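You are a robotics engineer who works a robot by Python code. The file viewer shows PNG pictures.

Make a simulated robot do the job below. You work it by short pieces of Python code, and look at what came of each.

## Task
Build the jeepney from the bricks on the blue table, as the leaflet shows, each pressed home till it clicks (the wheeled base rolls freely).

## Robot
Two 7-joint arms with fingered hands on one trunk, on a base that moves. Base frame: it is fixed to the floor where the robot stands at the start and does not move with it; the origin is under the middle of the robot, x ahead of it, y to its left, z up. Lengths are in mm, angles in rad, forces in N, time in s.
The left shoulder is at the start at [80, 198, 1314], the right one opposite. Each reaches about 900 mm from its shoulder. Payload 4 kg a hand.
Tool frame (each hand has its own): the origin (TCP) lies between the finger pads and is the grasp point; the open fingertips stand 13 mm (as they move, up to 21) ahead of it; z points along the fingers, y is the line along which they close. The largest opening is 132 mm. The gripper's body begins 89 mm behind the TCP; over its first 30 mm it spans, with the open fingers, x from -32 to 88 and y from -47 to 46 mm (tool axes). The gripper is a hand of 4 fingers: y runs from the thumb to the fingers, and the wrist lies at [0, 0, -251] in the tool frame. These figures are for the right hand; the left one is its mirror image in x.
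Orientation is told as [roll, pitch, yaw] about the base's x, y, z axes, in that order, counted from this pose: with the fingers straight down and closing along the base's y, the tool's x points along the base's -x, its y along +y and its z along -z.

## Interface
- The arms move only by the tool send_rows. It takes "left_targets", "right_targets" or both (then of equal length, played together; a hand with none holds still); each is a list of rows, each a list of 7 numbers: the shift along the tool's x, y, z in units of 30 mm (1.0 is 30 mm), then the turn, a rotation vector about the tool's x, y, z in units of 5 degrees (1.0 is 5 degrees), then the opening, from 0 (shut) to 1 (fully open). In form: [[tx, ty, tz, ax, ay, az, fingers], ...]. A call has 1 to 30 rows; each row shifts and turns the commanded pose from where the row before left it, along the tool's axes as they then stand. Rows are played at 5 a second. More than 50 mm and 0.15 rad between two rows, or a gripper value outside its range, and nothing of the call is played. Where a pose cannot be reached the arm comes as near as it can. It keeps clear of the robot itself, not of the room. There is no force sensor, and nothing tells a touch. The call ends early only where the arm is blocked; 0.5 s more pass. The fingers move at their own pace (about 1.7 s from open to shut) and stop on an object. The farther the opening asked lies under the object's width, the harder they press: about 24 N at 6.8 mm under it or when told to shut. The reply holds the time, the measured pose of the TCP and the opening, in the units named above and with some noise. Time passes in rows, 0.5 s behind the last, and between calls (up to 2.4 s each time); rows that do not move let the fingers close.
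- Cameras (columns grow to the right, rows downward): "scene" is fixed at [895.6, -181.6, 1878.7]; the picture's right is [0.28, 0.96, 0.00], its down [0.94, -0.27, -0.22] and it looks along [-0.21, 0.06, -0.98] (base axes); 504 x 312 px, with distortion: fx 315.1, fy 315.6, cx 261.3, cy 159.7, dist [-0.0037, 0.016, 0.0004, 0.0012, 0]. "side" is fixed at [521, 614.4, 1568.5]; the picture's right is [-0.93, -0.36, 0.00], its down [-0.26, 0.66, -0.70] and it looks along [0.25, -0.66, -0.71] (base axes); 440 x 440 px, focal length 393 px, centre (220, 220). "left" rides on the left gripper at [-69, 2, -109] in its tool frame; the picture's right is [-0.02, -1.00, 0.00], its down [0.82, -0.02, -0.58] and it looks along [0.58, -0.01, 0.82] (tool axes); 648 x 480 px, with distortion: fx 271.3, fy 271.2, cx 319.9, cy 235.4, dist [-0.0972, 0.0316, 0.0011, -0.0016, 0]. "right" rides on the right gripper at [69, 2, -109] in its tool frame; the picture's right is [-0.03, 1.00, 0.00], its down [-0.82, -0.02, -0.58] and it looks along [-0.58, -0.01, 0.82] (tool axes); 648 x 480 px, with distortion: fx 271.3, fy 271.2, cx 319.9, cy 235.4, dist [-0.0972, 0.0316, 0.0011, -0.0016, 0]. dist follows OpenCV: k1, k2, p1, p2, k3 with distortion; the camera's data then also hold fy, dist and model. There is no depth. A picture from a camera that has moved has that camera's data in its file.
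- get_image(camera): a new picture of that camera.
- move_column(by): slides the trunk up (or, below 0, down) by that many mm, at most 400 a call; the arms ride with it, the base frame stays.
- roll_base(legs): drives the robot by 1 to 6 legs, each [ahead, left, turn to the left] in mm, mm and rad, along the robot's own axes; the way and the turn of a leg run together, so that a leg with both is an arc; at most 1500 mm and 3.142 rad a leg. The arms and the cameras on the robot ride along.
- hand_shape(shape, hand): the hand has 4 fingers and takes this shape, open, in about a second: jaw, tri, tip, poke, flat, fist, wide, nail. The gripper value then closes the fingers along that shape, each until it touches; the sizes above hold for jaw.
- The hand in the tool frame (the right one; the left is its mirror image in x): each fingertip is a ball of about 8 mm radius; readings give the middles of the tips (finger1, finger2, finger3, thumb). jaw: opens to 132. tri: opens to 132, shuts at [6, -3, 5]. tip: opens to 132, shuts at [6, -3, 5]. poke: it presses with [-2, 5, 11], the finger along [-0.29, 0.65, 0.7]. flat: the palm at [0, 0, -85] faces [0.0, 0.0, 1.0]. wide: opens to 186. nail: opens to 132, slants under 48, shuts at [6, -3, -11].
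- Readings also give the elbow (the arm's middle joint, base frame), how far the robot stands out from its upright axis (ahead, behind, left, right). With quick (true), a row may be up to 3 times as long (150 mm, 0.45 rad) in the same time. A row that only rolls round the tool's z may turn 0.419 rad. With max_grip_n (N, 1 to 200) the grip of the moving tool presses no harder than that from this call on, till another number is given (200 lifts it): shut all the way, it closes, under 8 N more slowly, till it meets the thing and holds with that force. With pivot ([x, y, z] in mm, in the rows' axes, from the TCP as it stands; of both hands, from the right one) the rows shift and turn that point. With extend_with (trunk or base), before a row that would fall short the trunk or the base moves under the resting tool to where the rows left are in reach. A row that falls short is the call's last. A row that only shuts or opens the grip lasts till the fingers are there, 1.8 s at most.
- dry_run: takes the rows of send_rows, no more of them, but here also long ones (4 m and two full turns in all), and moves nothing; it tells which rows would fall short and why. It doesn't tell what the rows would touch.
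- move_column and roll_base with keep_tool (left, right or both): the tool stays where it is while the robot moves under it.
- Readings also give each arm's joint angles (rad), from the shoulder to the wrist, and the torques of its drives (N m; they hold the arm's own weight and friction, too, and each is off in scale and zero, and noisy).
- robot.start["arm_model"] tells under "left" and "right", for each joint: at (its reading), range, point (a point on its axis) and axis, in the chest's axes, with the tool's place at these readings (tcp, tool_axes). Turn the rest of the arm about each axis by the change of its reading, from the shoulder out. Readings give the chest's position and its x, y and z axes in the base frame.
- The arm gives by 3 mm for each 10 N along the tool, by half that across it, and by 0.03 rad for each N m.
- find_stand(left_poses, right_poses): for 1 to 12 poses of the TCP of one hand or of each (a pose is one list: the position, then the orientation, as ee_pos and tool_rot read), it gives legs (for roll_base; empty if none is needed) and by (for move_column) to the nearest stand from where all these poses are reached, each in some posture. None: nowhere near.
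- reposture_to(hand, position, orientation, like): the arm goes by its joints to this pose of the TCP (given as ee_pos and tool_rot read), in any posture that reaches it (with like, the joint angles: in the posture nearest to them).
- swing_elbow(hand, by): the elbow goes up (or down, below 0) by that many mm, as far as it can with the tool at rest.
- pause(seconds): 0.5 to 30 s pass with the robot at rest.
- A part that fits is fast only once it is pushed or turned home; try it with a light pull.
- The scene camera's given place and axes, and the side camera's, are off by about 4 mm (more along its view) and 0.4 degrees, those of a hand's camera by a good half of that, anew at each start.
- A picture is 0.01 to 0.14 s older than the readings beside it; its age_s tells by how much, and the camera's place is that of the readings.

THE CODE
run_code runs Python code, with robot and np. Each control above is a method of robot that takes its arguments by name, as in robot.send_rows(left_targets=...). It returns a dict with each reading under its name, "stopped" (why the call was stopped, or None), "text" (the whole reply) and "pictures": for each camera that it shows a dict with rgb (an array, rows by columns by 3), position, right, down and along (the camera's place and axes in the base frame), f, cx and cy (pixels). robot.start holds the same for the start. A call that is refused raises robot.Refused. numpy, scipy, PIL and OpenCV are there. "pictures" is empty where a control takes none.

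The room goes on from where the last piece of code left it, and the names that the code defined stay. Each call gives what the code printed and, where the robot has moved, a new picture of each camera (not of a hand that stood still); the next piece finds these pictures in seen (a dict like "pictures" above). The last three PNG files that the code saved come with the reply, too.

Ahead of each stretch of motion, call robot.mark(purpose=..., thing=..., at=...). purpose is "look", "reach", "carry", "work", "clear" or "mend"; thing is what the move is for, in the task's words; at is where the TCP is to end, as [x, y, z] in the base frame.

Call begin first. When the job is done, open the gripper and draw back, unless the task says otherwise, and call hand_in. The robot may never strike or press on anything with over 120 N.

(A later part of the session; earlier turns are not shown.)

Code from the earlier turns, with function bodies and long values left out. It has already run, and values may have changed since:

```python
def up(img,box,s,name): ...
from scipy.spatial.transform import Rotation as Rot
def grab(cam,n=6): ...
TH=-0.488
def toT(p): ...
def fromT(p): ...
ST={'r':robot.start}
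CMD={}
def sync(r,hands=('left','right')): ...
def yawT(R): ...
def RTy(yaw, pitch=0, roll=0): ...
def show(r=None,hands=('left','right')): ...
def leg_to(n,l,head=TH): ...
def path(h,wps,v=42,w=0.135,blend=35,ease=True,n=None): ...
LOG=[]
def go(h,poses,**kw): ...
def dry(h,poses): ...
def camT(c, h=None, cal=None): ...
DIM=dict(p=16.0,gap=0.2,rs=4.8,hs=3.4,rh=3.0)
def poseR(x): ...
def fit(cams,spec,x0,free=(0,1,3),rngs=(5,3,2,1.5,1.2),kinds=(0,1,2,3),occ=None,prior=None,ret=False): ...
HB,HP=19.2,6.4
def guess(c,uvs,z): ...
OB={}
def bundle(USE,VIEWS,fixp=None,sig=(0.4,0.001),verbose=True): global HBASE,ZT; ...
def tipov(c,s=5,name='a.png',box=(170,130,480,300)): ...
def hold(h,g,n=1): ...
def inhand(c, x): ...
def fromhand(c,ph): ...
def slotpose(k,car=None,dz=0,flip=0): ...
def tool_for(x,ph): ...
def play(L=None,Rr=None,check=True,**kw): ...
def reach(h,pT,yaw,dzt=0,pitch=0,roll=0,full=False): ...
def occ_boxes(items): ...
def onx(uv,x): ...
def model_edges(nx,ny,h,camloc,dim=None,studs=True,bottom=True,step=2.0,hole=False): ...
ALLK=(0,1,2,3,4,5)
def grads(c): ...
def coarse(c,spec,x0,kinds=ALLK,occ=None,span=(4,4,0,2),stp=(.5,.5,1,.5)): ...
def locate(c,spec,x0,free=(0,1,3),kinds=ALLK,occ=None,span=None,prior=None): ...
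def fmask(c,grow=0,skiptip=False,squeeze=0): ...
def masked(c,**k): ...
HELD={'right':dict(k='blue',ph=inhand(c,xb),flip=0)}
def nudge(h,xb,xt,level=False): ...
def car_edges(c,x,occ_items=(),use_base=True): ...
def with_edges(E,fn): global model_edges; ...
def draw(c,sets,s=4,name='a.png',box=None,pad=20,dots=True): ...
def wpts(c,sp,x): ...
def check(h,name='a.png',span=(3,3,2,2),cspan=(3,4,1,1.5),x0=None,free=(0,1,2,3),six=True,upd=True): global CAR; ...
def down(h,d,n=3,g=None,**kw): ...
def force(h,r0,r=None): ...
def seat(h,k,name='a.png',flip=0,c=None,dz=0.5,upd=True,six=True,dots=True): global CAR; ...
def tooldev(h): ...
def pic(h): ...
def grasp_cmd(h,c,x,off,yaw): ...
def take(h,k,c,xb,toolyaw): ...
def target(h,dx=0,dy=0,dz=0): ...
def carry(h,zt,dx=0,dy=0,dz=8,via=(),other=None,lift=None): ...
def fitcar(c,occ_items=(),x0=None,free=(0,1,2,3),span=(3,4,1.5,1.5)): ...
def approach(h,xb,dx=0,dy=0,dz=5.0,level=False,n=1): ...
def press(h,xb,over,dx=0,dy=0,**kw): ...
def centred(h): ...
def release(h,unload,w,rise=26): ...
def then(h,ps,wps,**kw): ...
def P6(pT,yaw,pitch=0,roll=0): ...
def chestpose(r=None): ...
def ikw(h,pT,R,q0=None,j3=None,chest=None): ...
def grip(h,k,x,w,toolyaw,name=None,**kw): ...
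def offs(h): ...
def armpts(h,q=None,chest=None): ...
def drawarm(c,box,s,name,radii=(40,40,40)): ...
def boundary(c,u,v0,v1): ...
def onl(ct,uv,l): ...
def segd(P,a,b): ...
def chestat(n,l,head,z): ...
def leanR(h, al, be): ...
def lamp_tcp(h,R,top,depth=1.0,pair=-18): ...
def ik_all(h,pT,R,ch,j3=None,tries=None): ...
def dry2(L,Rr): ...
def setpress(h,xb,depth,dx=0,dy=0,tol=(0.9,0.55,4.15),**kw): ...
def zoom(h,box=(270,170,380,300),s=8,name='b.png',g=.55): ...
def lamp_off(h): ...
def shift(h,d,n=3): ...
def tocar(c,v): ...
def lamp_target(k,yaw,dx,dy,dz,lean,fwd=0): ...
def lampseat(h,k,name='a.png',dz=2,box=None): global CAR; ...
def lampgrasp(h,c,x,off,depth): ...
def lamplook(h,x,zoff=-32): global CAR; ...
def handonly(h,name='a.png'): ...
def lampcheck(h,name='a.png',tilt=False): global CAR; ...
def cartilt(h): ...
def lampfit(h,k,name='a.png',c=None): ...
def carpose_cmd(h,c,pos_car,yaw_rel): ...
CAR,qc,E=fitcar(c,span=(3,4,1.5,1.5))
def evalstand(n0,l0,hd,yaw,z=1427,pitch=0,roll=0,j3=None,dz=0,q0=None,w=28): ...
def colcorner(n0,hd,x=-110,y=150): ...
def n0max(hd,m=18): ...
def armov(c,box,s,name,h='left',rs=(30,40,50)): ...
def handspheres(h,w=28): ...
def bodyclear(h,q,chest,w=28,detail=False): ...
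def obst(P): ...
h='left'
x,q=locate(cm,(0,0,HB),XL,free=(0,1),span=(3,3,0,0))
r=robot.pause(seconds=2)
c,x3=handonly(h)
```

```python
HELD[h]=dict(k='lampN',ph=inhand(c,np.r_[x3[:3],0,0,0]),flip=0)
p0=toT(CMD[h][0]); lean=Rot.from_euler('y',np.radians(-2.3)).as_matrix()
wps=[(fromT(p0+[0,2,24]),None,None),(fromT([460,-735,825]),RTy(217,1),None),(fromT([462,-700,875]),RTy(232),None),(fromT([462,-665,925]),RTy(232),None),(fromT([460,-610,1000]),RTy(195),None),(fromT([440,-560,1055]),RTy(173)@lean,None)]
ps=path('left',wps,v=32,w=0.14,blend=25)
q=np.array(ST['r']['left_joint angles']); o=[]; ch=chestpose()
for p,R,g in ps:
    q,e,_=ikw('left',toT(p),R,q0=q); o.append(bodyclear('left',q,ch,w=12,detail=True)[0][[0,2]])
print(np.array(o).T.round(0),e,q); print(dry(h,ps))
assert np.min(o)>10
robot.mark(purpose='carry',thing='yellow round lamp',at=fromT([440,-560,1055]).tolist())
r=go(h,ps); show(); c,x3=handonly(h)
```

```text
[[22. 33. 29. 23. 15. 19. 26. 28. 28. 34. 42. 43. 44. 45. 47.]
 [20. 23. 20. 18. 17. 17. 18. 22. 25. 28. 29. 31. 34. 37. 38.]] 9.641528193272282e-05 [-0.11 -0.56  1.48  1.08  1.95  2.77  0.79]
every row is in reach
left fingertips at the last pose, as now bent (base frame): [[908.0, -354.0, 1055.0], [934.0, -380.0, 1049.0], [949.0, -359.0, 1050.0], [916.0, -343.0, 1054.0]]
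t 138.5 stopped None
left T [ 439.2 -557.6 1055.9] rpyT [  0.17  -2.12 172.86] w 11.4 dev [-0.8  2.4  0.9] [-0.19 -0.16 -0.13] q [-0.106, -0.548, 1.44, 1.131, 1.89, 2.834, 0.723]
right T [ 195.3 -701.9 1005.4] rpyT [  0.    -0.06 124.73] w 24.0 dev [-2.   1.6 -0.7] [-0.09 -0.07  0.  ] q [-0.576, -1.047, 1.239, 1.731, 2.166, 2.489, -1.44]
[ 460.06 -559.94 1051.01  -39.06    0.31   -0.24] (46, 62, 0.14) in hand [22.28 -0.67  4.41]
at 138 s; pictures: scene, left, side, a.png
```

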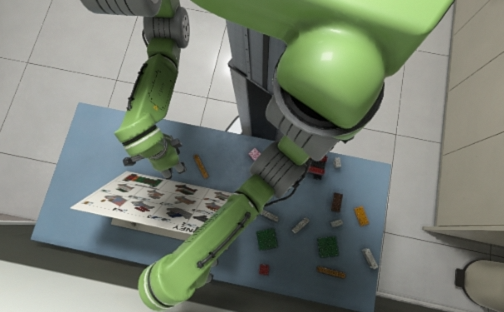

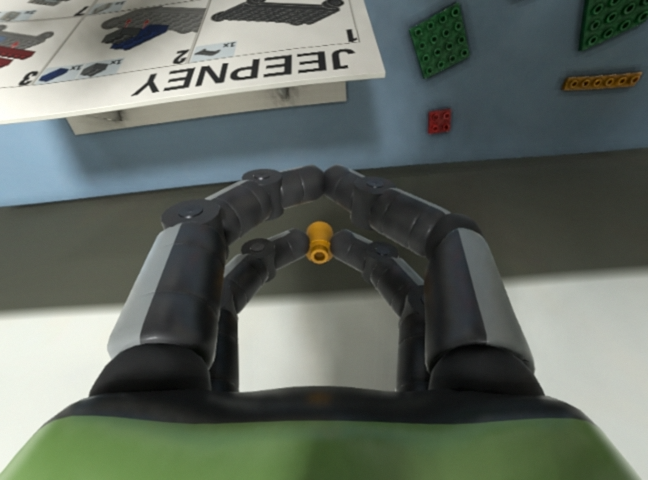

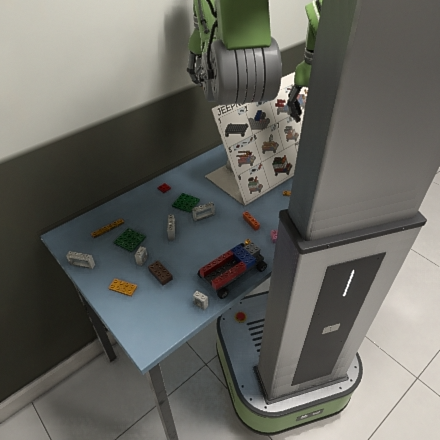

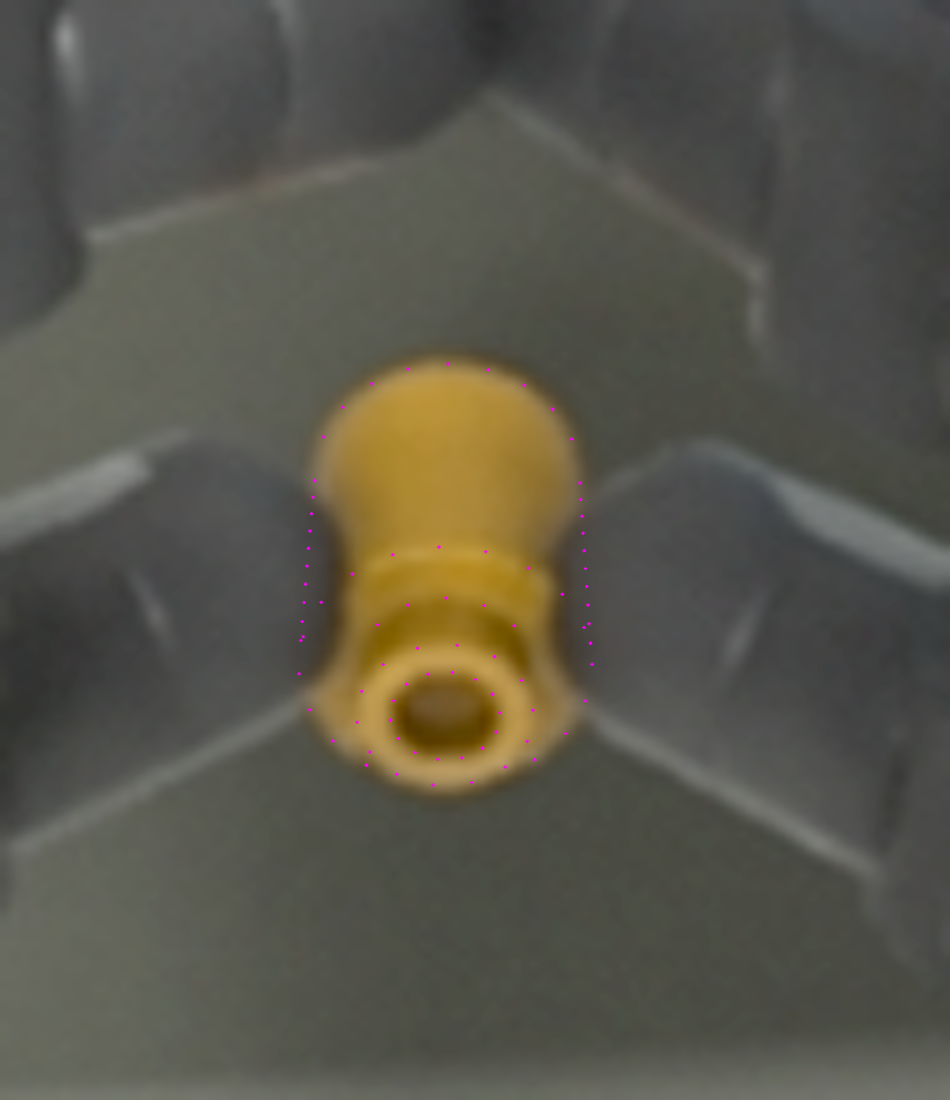

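```python
cs=grab('scene'); cd=grab('side')
up((255*(cs['rgb']/255.)**.7).astype(np.uint8),(235,140,395,295),7,'a.png'); up((255*(cd['rgb']/255.)**.7).astype(np.uint8),(55,175,285,320),6,'b.png')
```

```text
at 138 s; pictures: a.png, b.png
```

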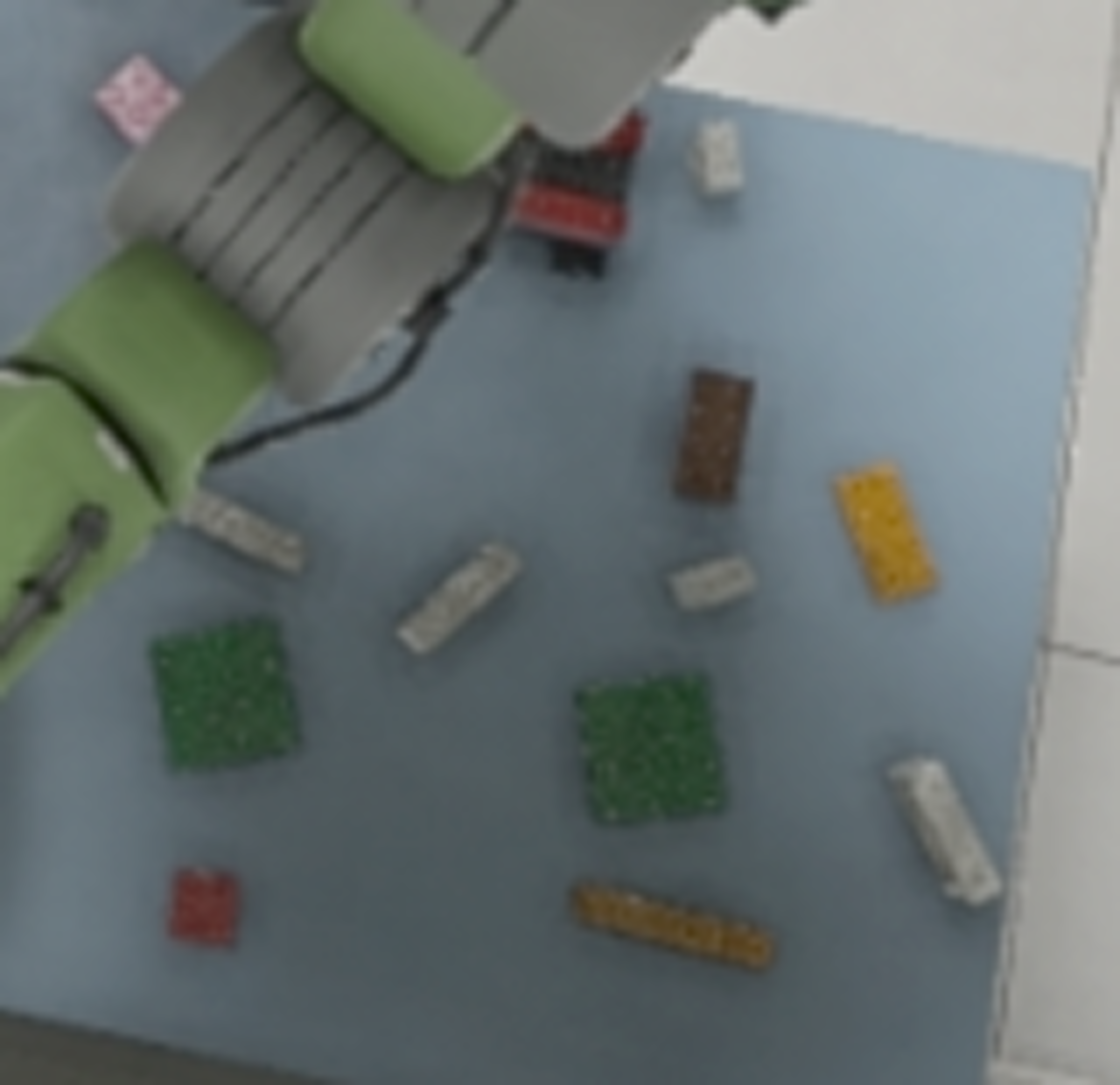

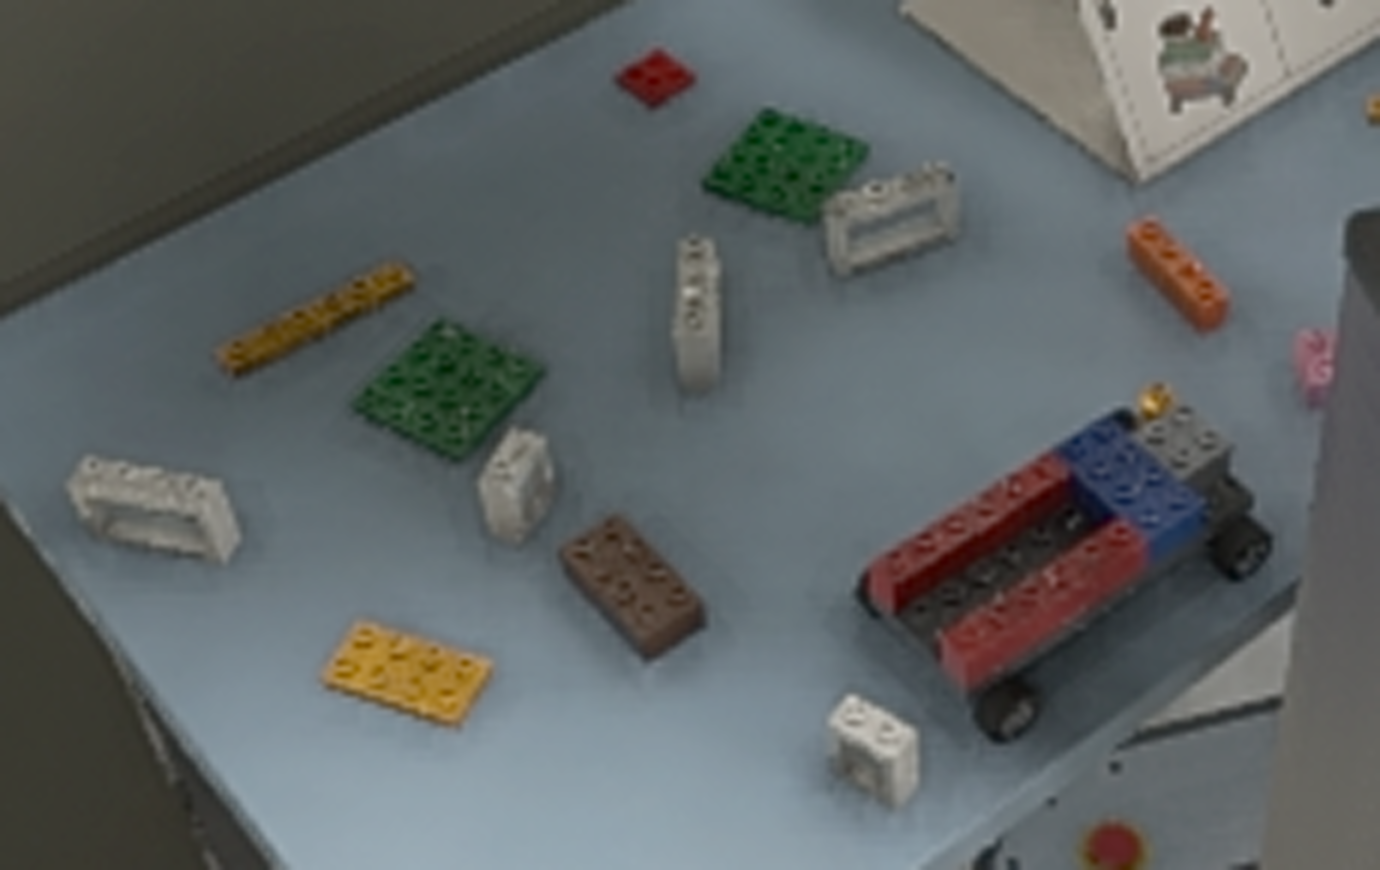

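```python
def sp_(u,v): return [235+(u+.5)/7-.5,140+(v+.5)/7-.5]
init={'W1':((4,1,38.4),[sp_(185,505),sp_(300,555)]),'W2':((4,1,38.4),[sp_(410,640),sp_(510,555)]),'W3':((4,1,38.4),[sp_(922,765),sp_(982,895)]),'w1':((2,1,38.4),[sp_(682,592),sp_(750,572)]),'w2':((2,1,38.4),[sp_(715,122),sp_(725,185)]),'green2':((4,4,6.4),[sp_(642,682),sp_(660,818)])}
for k,(sp,uv) in init.items():
    x0=guess(cs,np.array(uv),748.8+sp[2]); x,q=fit([cs,cd],sp,x0,free=(0,1,3),rngs=(2,1.5,1.2,1),kinds=(0,1,2)); OB[k]=[sp,x]; print(k,np.round(x0,1),x[:4],q)
for nm,cc,box,s in (('a.png',cs,(235,140,395,295),7),('b.png',cd,(55,175,285,320),6)):
    draw(cc,[np.vstack([wpts(cc,*OB[k])[::2] for k in list(init)+['y24','y16a','redplate','green1','brown']])],box=box,s=s,name=nm)
```

```text
W1 [ 272.3 -399.1  787.2   78.5] [ 271.99 -398.04  787.2    75.64] (224, 313, 0.25)
W2 [ 282.5 -289.5  787.2  140.8] [ 282.03 -288.59  787.2   140.14] (233, 350, 0.28)
W3 [341.2 -43.  787.2  33.7] [342.25 -40.8  787.2   39.49] (257, 346, 0.32)
w1 [ 250.2 -169.3  787.2  117.5] [ 248.87 -167.6   787.2   116.82] (169, 257, 0.26)
w2 [  39.3 -199.2  787.2   17.5] [  41.44 -196.31  787.2    20.93] (165, 258, 0.37)
green2 [ 334.2 -181.3  755.2   16.8] [ 334.   -178.85  755.2    20.82] (326, 391, 0.39)
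at 138 s; pictures: a.png, b.png
```

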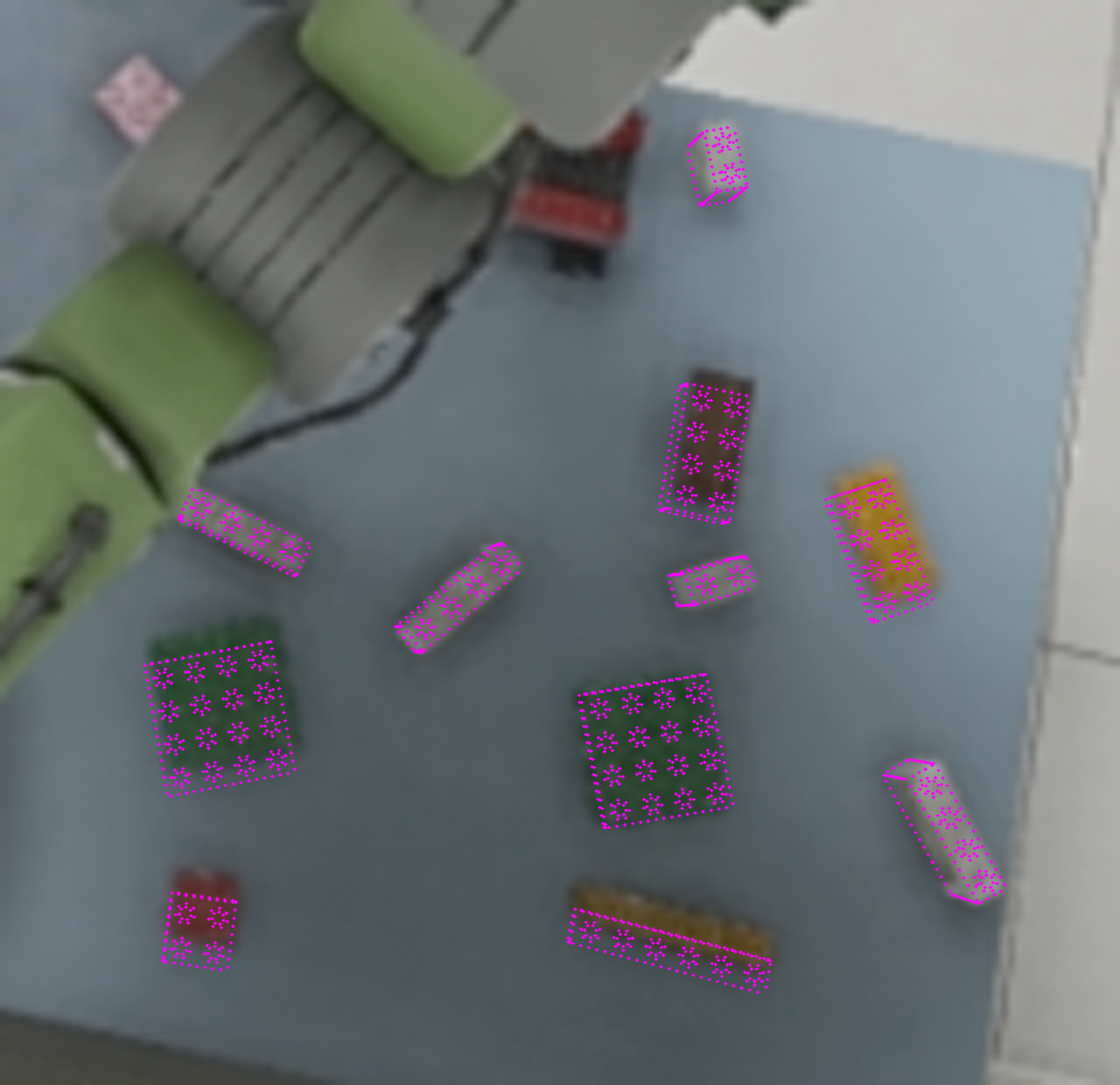

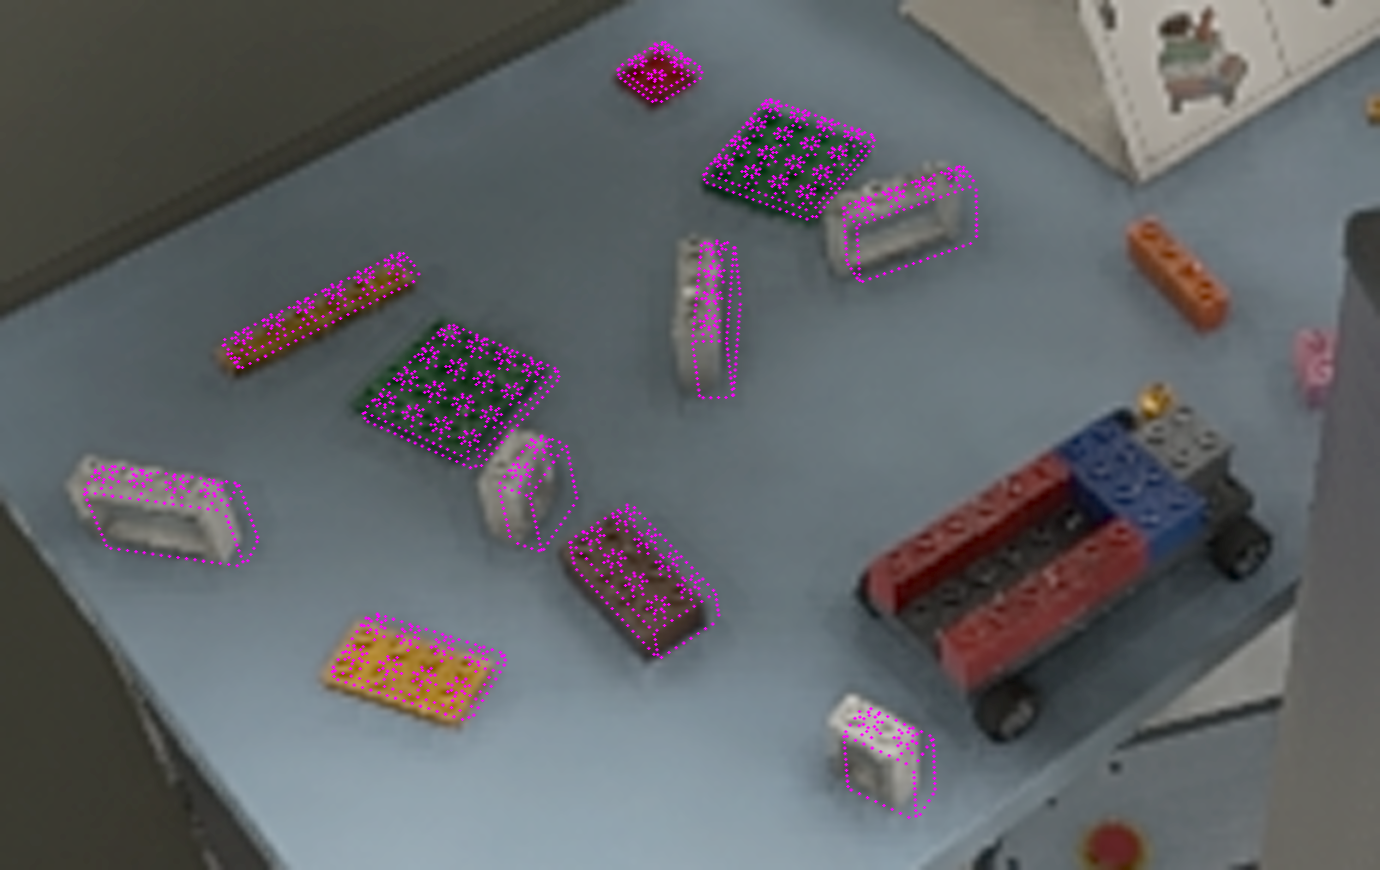

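```python
A=[];B=[]
for k in ('y24','y16a','redplate','green1','brown','orange','pink'):
    sp,x=OB[k]; x1,q=fit([cs],sp,np.r_[x[:2]-[9,-3.5],x[2:4]],free=(0,1,3),rngs=(1.5,1.2,1),kinds=(0,1,2)); print(k,x[:2]-x1[:2],round(x[3]-x1[3],1),q); A.append(np.r_[x1[:2],1]); B.append(x[:2])
A=np.array(A);B=np.array(B); M=np.linalg.lstsq(A[:6],B[:6],rcond=None)[0]; print((A@M-B).round(1))
for k,(sp,uv) in init.items():
    x,q=fit([cs],sp,OB[k][1],free=(0,1,3),rngs=(1.5,1.2,1),kinds=(0,1,2)); x[:2]=np.r_[x[:2],1]@M; OB[k]=[sp,x]; print(k,x[:4],q)
```

```text
y24 [ 6.37 -2.11] 0.4 (150, 153, 0.29)
y16a [ 8.91 -3.09] -2.1 (161, 177, 0.26)
redplate [11.46 -0.21] -1.0 (103, 105, 0.22)
green1 [10.07 -0.54] 2.8 (110, 128, 0.33)
brown [ 8.18 -1.79] 1.2 (151, 174, 0.25)
orange [14.55 -1.03] 28.0 (49, 150, 0.1)
pink [11.1   0.04] 5.2 (123, 126, 0.28)
[[ 0.5 -0.4]
 [-1.2  1. ]
 [-0.1 -0.6]
 [ 1.6 -0.3]
 [ 0.3 -0.3]
 [-1.   0.6]
 [ 2.8 -0.5]]
W1 [ 283.41 -398.76  787.2    75.74] (132, 150, 0.14)
W2 [ 291.76 -289.63  787.2   140.71] (168, 177, 0.21)
W3 [348.19 -43.72 787.2   38.6 ] (155, 177, 0.19)
w1 [ 256.97 -168.81  787.2   116.57] (117, 129, 0.19)
w2 [  53.56 -199.21  787.2    15.95] (86, 129, 0.32)
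green2 [ 342.45 -182.55  755.2    21.59] (178, 201, 0.28)
at 138 s; pictures: none, as the robot has not moved
```

```python
robot.mark(purpose='carry',thing='yellow round lamp',at=fromT([232,-178,898]).tolist())
r=robot.roll_base(legs=[leg_to(-198,-335,TH)]); sync(r); x,y,hh=r['robot x, y, heading']; print(toT([x,y,0]),np.degrees(hh-TH),r['stopped'])
r=robot.move_column(by=-158); sync(r); show(); print(r['chest position'])
c,x3=handonly('left')
```

```text
[-194.09 -340.33    0.  ] 0.7448451336700709 None
t 143.5 stopped None
left T [ 229.8 -175.9  898.9] rpyT [   0.     -2.18 -161.53] w 8.3 dev [0. 0. 0.] [0. 0. 0.] q [-0.108, -0.546, 1.429, 1.129, 1.911, 2.81, 0.747]
right T [  72.4 -411.7  848.3] rpyT [  0.    -0.11 150.4 ] w 24.0 dev [0. 0. 0.] [0. 0. 0.] q [-0.576, -1.025, 1.204, 1.745, 2.162, 2.494, -1.445]
[472.0, 131.1, 1274.0]
[ 249.59 -171.36  893.56  -13.46   -1.11   -2.24] (50, 62, 0.25) in hand [21.95 -0.2   4.42]
at 144 s; pictures: scene, right, left, side, a.png
```

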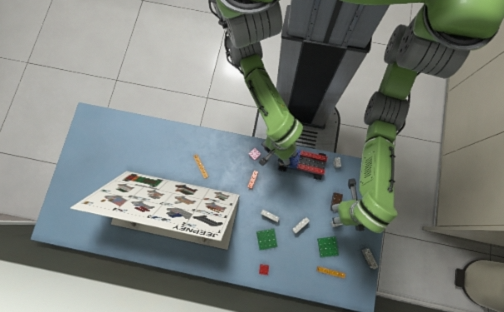

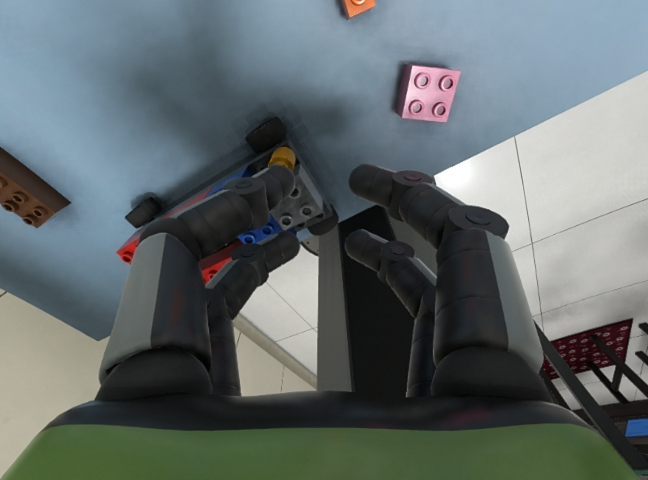

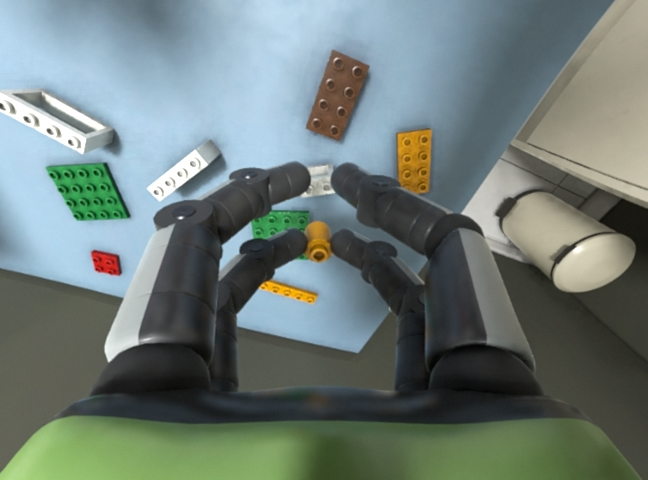

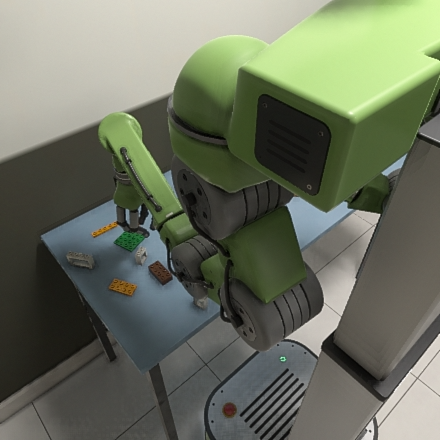

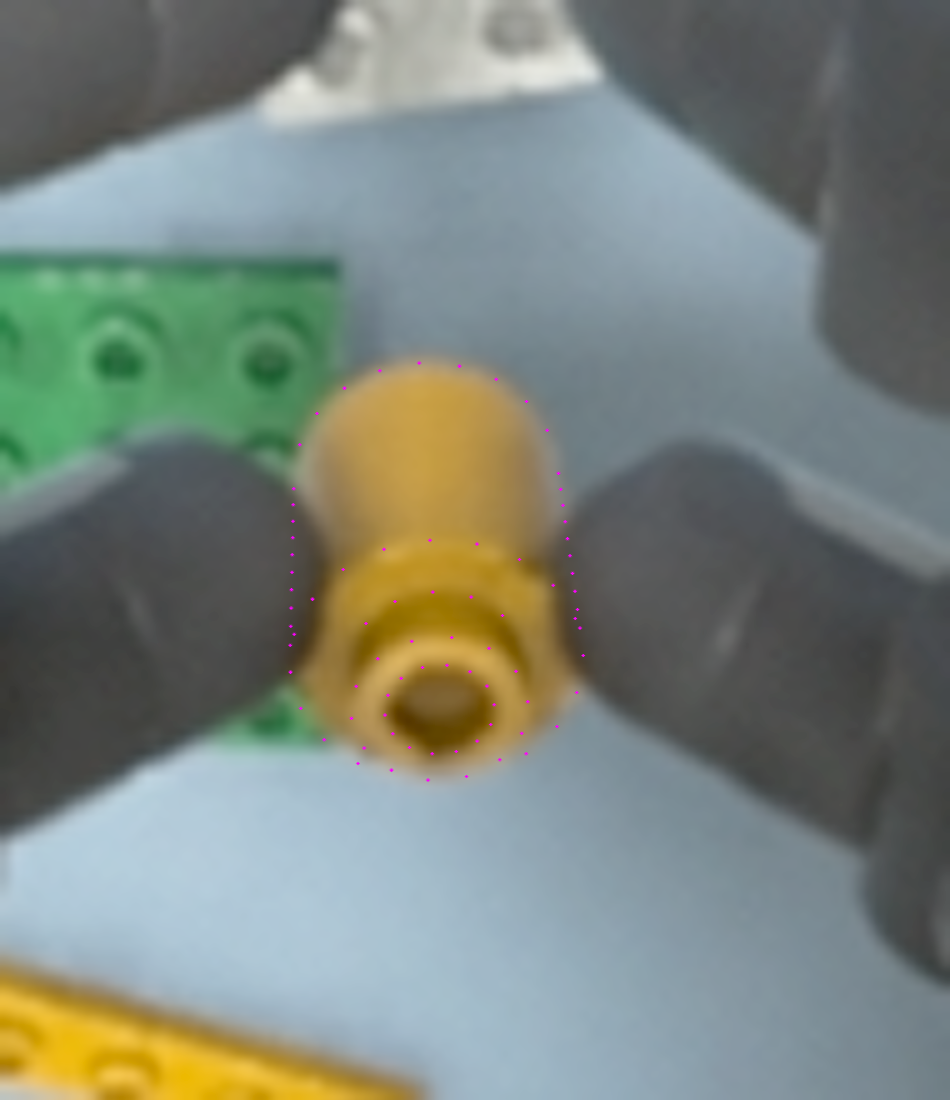

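```python
h='left'; HELD[h]['ph']=inhand(c,x3)
xt=lamp_target('lampN',x3[3]-0.5,2,-4,11,0); p,R=tool_for(xt,HELD[h]['ph']); print(toT(p),yawT(R))
L=path(h,[(fromT([130,-330,880]),None,None),(p+[0,0,26],R,None),(p,R,None)],v=36,blend=40)
xb=OB['y16b'][1]
Rr=path('right',[(fromT([120,-520,860]),RTy(105),None),(fromT([xb[0],xb[1],815]),RTy(xb[3]),34/132),(fromT([xb[0],xb[1],790]),None,None)],v=42,w=0.14,blend=40)
L=hold(h,CMD[h][2],3)+L
print(len(L),len(Rr)); print(dry2(L,Rr))
N=max(len(L),len(Rr)); print([int(np.linalg.norm(L[min(i,len(L)-1)][0]-Rr[min(i,len(Rr)-1)][0])) for i in range(N)])
```

```text
[  17.22 -400.75  816.82] [  -2.19   -3.58 -161.9 ]
15 16
right hand would fall short: row 9, 10, 11, 12, 13, 14, 15 (row 9: the arm would meet the robot's body; short by 19.0 mm and 0.122 rad; another posture of the arm reaches the last pose; with extend_with the robot looks for a place from which the rows are in reach)
[293, 305, 318, 313, 296, 280, 267, 257, 251, 252, 260, 271, 286, 304, 312, 313]
at 144 s; pictures: scene, side
```

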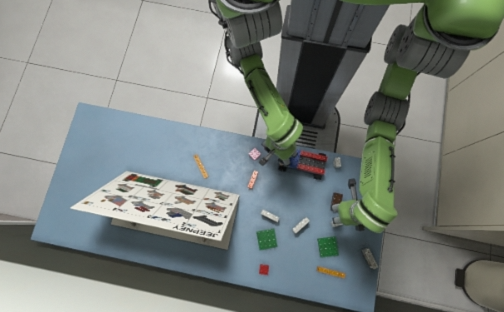

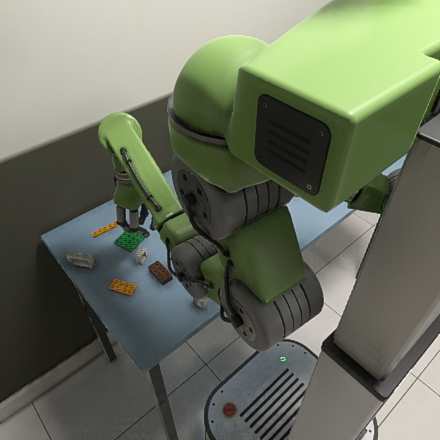

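```python
for via in ([[165,-480,850],[185,-590,830]],[[180,-470,845],[200,-590,820]],[[150,-480,835],[170,-600,810]],[[210,-460,850],[215,-590,830]]):
    Rr=path('right',[(fromT(via[0]),RTy(115),None),(fromT(via[1]),RTy(72),None),(fromT([xb[0],xb[1],802]),RTy(xb[3]),34/132),(fromT([xb[0],xb[1],788]),None,None)],v=42,w=0.14,blend=40)
    print(len(Rr),dry2(L,Rr))
```

```text
16 every row is in reach
16 every row is in reach
16 every row is in reach
16 every row is in reach
at 144 s; pictures: scene, side
```

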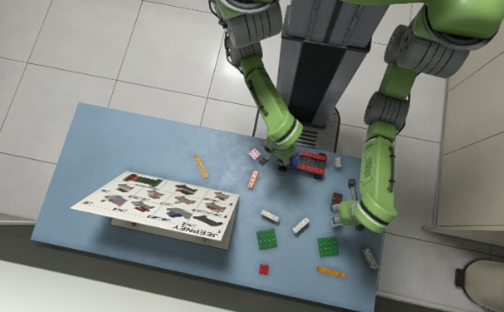

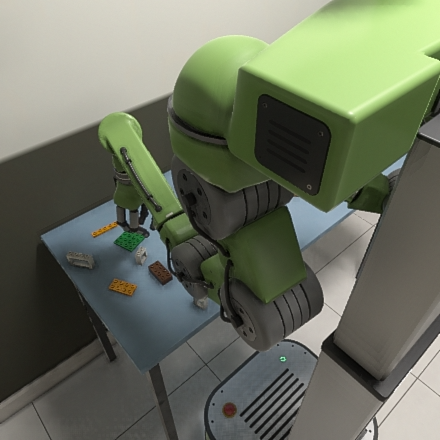

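```python
via=[[165,-480,850],[180,-590,828]]
Rr=path('right',[(fromT(via[0]),RTy(115),None),(fromT(via[1]),RTy(72),None),(fromT([xb[0],xb[1],802]),RTy(xb[3]),34/132),(fromT([xb[0],xb[1],788]),None,None)],v=42,w=0.14,blend=40)
robot.mark(purpose='carry',thing='yellow round lamp',at=p.tolist())
r=play(L,Rr); show()
xb_,o=lampcheck('left',tilt=True)
```

```text
t 148.2 stopped None
left T [  16.3 -402.   816.2] rpyT [  -2.35   -3.32 -161.76] w 7.9 dev [-0.9 -1.2 -0.6] [ 0.23 -0.2   0.14] q [-1.068, -0.654, 1.122, 1.426, 2.183, 2.536, 1.95]
right T [ 158.5 -679.7  787.1] rpyT [ 0.11 -0.23 39.71] w 33.7 dev [ 1.3 -0.  -0.9] [ 0.23 -0.1  -0.03] q [0.511, -0.485, 0.787, 1.604, 2.197, 2.454, -0.569]
in hand [22.59 -0.08  4.38] (47, 62, 0.32) fitted tilt change [1.7  1.77] car [  69.7  -323.34  780.41  -92.07   -0.03   -0.02] (403, 1550, 0.33)
bottom off [ 1.39 -6.21 11.95] axis [2.42 1.21]
at 148 s; pictures: scene, right, left, side, a.png
```

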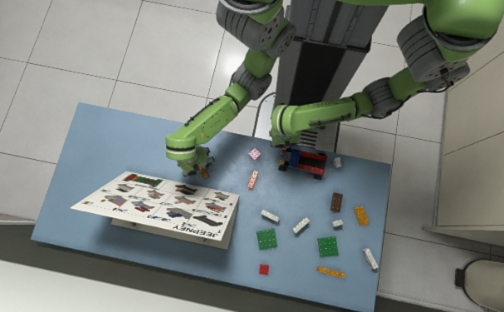

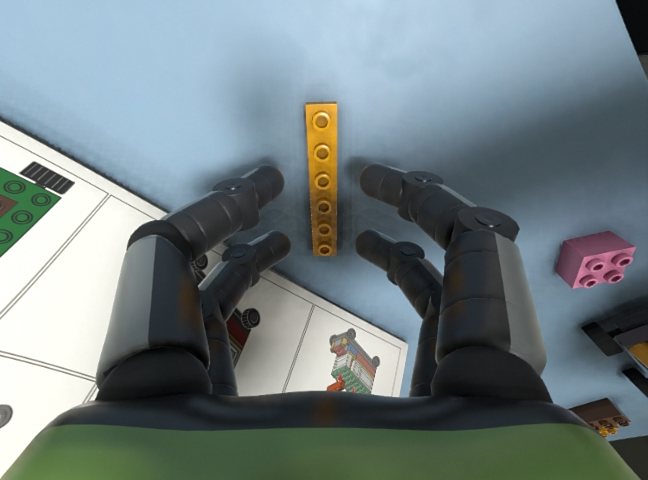

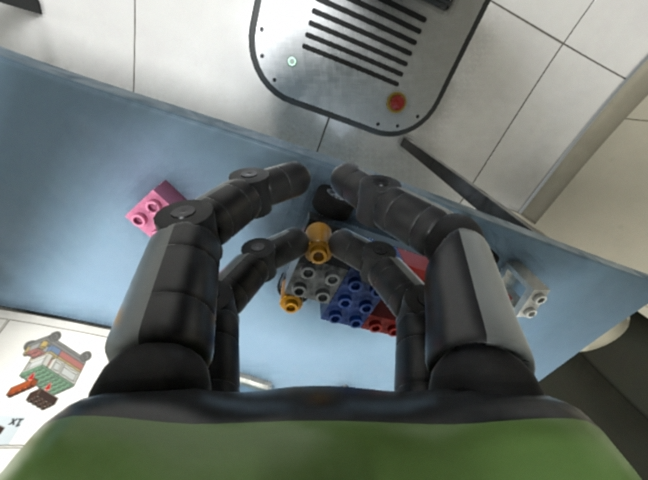

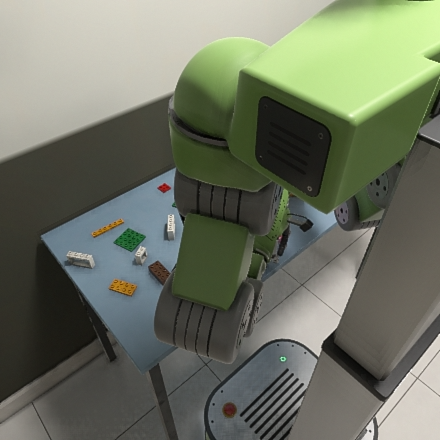

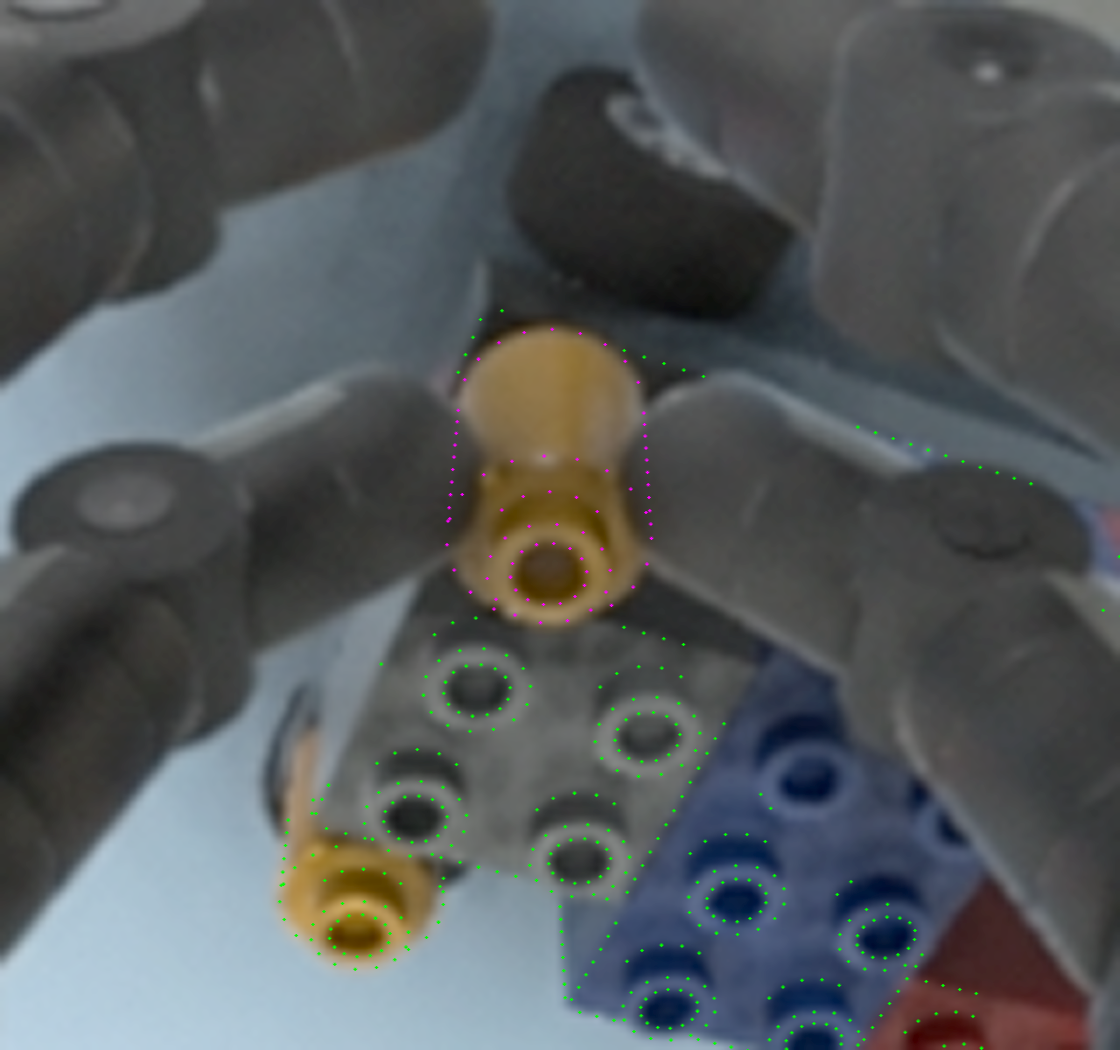

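```python
def picn(h,n=5):
    cs_=[pic(h) for i in range(n)]; c=dict(cs_[-1]); c['rgb']=np.mean([x['rgb'] for x in cs_],0).round().astype(np.uint8); return c
c=picn('left',6); cm=masked(c,skiptip=True)
for kinds in ((1,2,3,4,5),(2,3,4),(2,4),ALLK):
    x3,q=fit([cm],(0,0,HB),xb_,free=(0,1,4,5),kinds=kinds,rngs=(1.5,1.25,1,1)); ax=poseR(x3)[:,2]
    print(kinds,q,inhand(c,x3)[0],'axis in hand',np.degrees(inhand(c,x3)[1][:2,2]),'in car',np.degrees(poseR(CAR).T@ax)[:2])
draw(cm,[wpts(c,(0,0,HB),x3)],s=14,box=(290,210,350,275)); draw(cm,[wpts(c,(0,0,HB),x3)],s=14,box=(290,210,350,275),dots=False,name='b.png')
print(DIM)
```

```text
(1, 2, 3, 4, 5) (46, 62, 0.21) [22.6  -0.06  4.37] axis in hand [-2.97  0.31] in car [2.44 1.31]
(2, 3, 4) (32, 48, 0.21) [22.66 -0.02  4.37] axis in hand [-3.69  0.18] in car [2.57 0.59]
(2, 4) (20, 34, 0.18) [22.43 -0.15  4.39] axis in hand [-1.37  0.01] in car [1.62 2.72]
(0, 1, 2, 3, 4, 5) (59, 79, 0.24) [22.58 -0.09  4.38] axis in hand [-2.91  0.26] in car [2.37 1.34]
{'p': 16.0, 'gap': 0.3, 'rs': 4.62, 'hs': 4.2, 'rh': 2.87, 'rl': 7.85}
at 148 s; pictures: a.png, b.png
```

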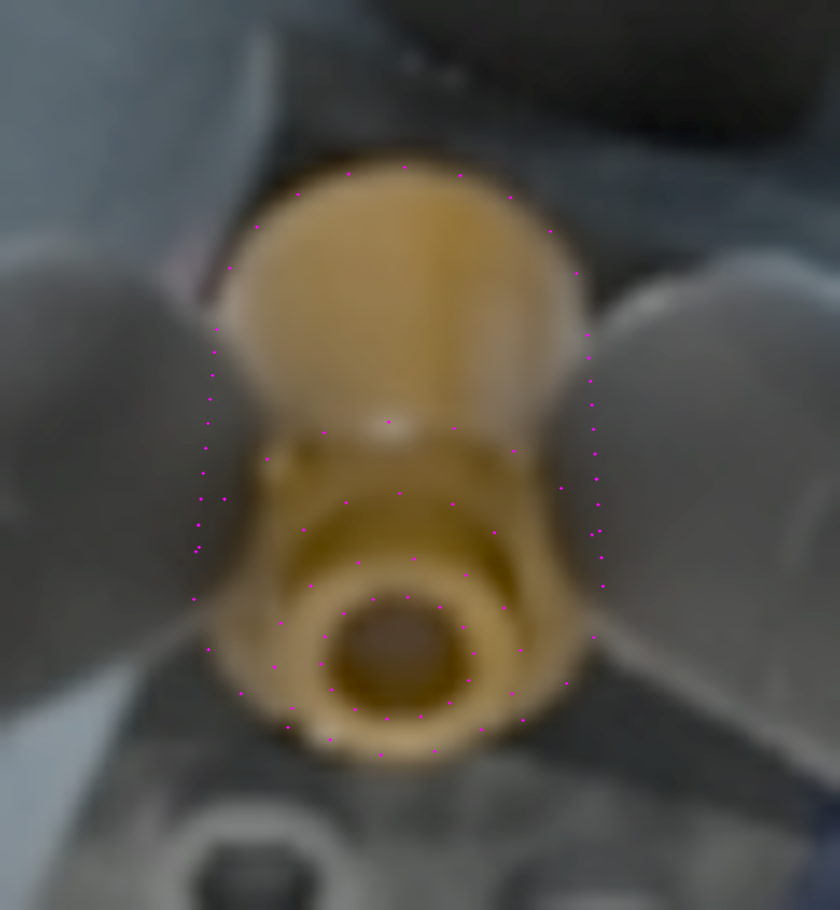

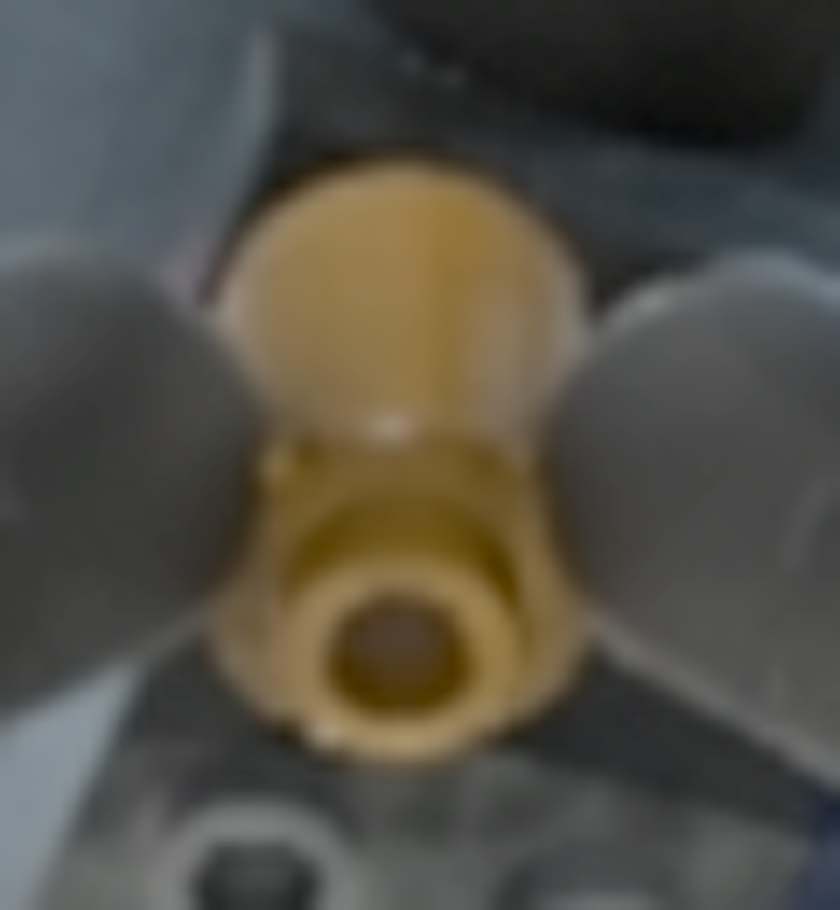

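```python
T_=np.array([rr['left_fingertips'] for t,rr,cm_ in LOG if t>132]); print(T_[:,1:3].round(1).reshape(len(T_),-1), T_[:,1:3].mean(0))
H=HELD['left']
# lamp rose about 0.6 mm with the fingertips: slide the estimate along the view ray
v=x3[:3]-camT(c)['position']; v/=np.linalg.norm(v); xl=x3.copy(); xl[:3]+=v*(0.6/v[2]); H['ph']=inhand(c,xl); H['xb']=xl; print(H['ph'][0]); lamp_off('left')
xt=lamp_target('lampN',xl[3],0.6,-3.2,8,0); p,R=nudge('left',xl,xt,level=True)
r=go('left',path('left',[(p,R,None)],n=3)); show(hands=('left',))
_p=pic; pic=lambda h:_p(h)
pic=_p
xb_,o=lampcheck('left',tilt=True)
```

```text
[[ 18.   11.7   4.   18.1 -14.    3.9]
 [ 18.1  11.2   4.4  18.1 -13.3   3.5]
 [ 17.8  13.3   5.8  17.9 -12.3   5.1]] [[ 17.97  12.07   4.73]
 [ 18.03 -13.2    4.17]]
[22.12 -0.08  3.8 ]
bottom off [ 1.59 -6.65 12.55] axis [2.37 1.34]
t 149.2 stopped None
left T [  21.1 -400.   810.7] rpyT [   0.46   -3.21 -161.99] w 8.5 dev [ 0.9 -1.1 -1.4] [0.02 0.08 0.04] q [-1.051, -0.663, 1.047, 1.517, 2.258, 2.443, 2.0]
in hand [22.41 -0.07  3.79] (44, 62, 0.34) fitted tilt change [-0.39 -1.03] car [  70.41 -322.78  780.27  -91.85   -0.09    0.02] (391, 1554, 0.3)
bottom off [ 0.57 -3.    6.65] axis [-1.09 -0.78]
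at 149 s; pictures: scene, left, side, a.png
```

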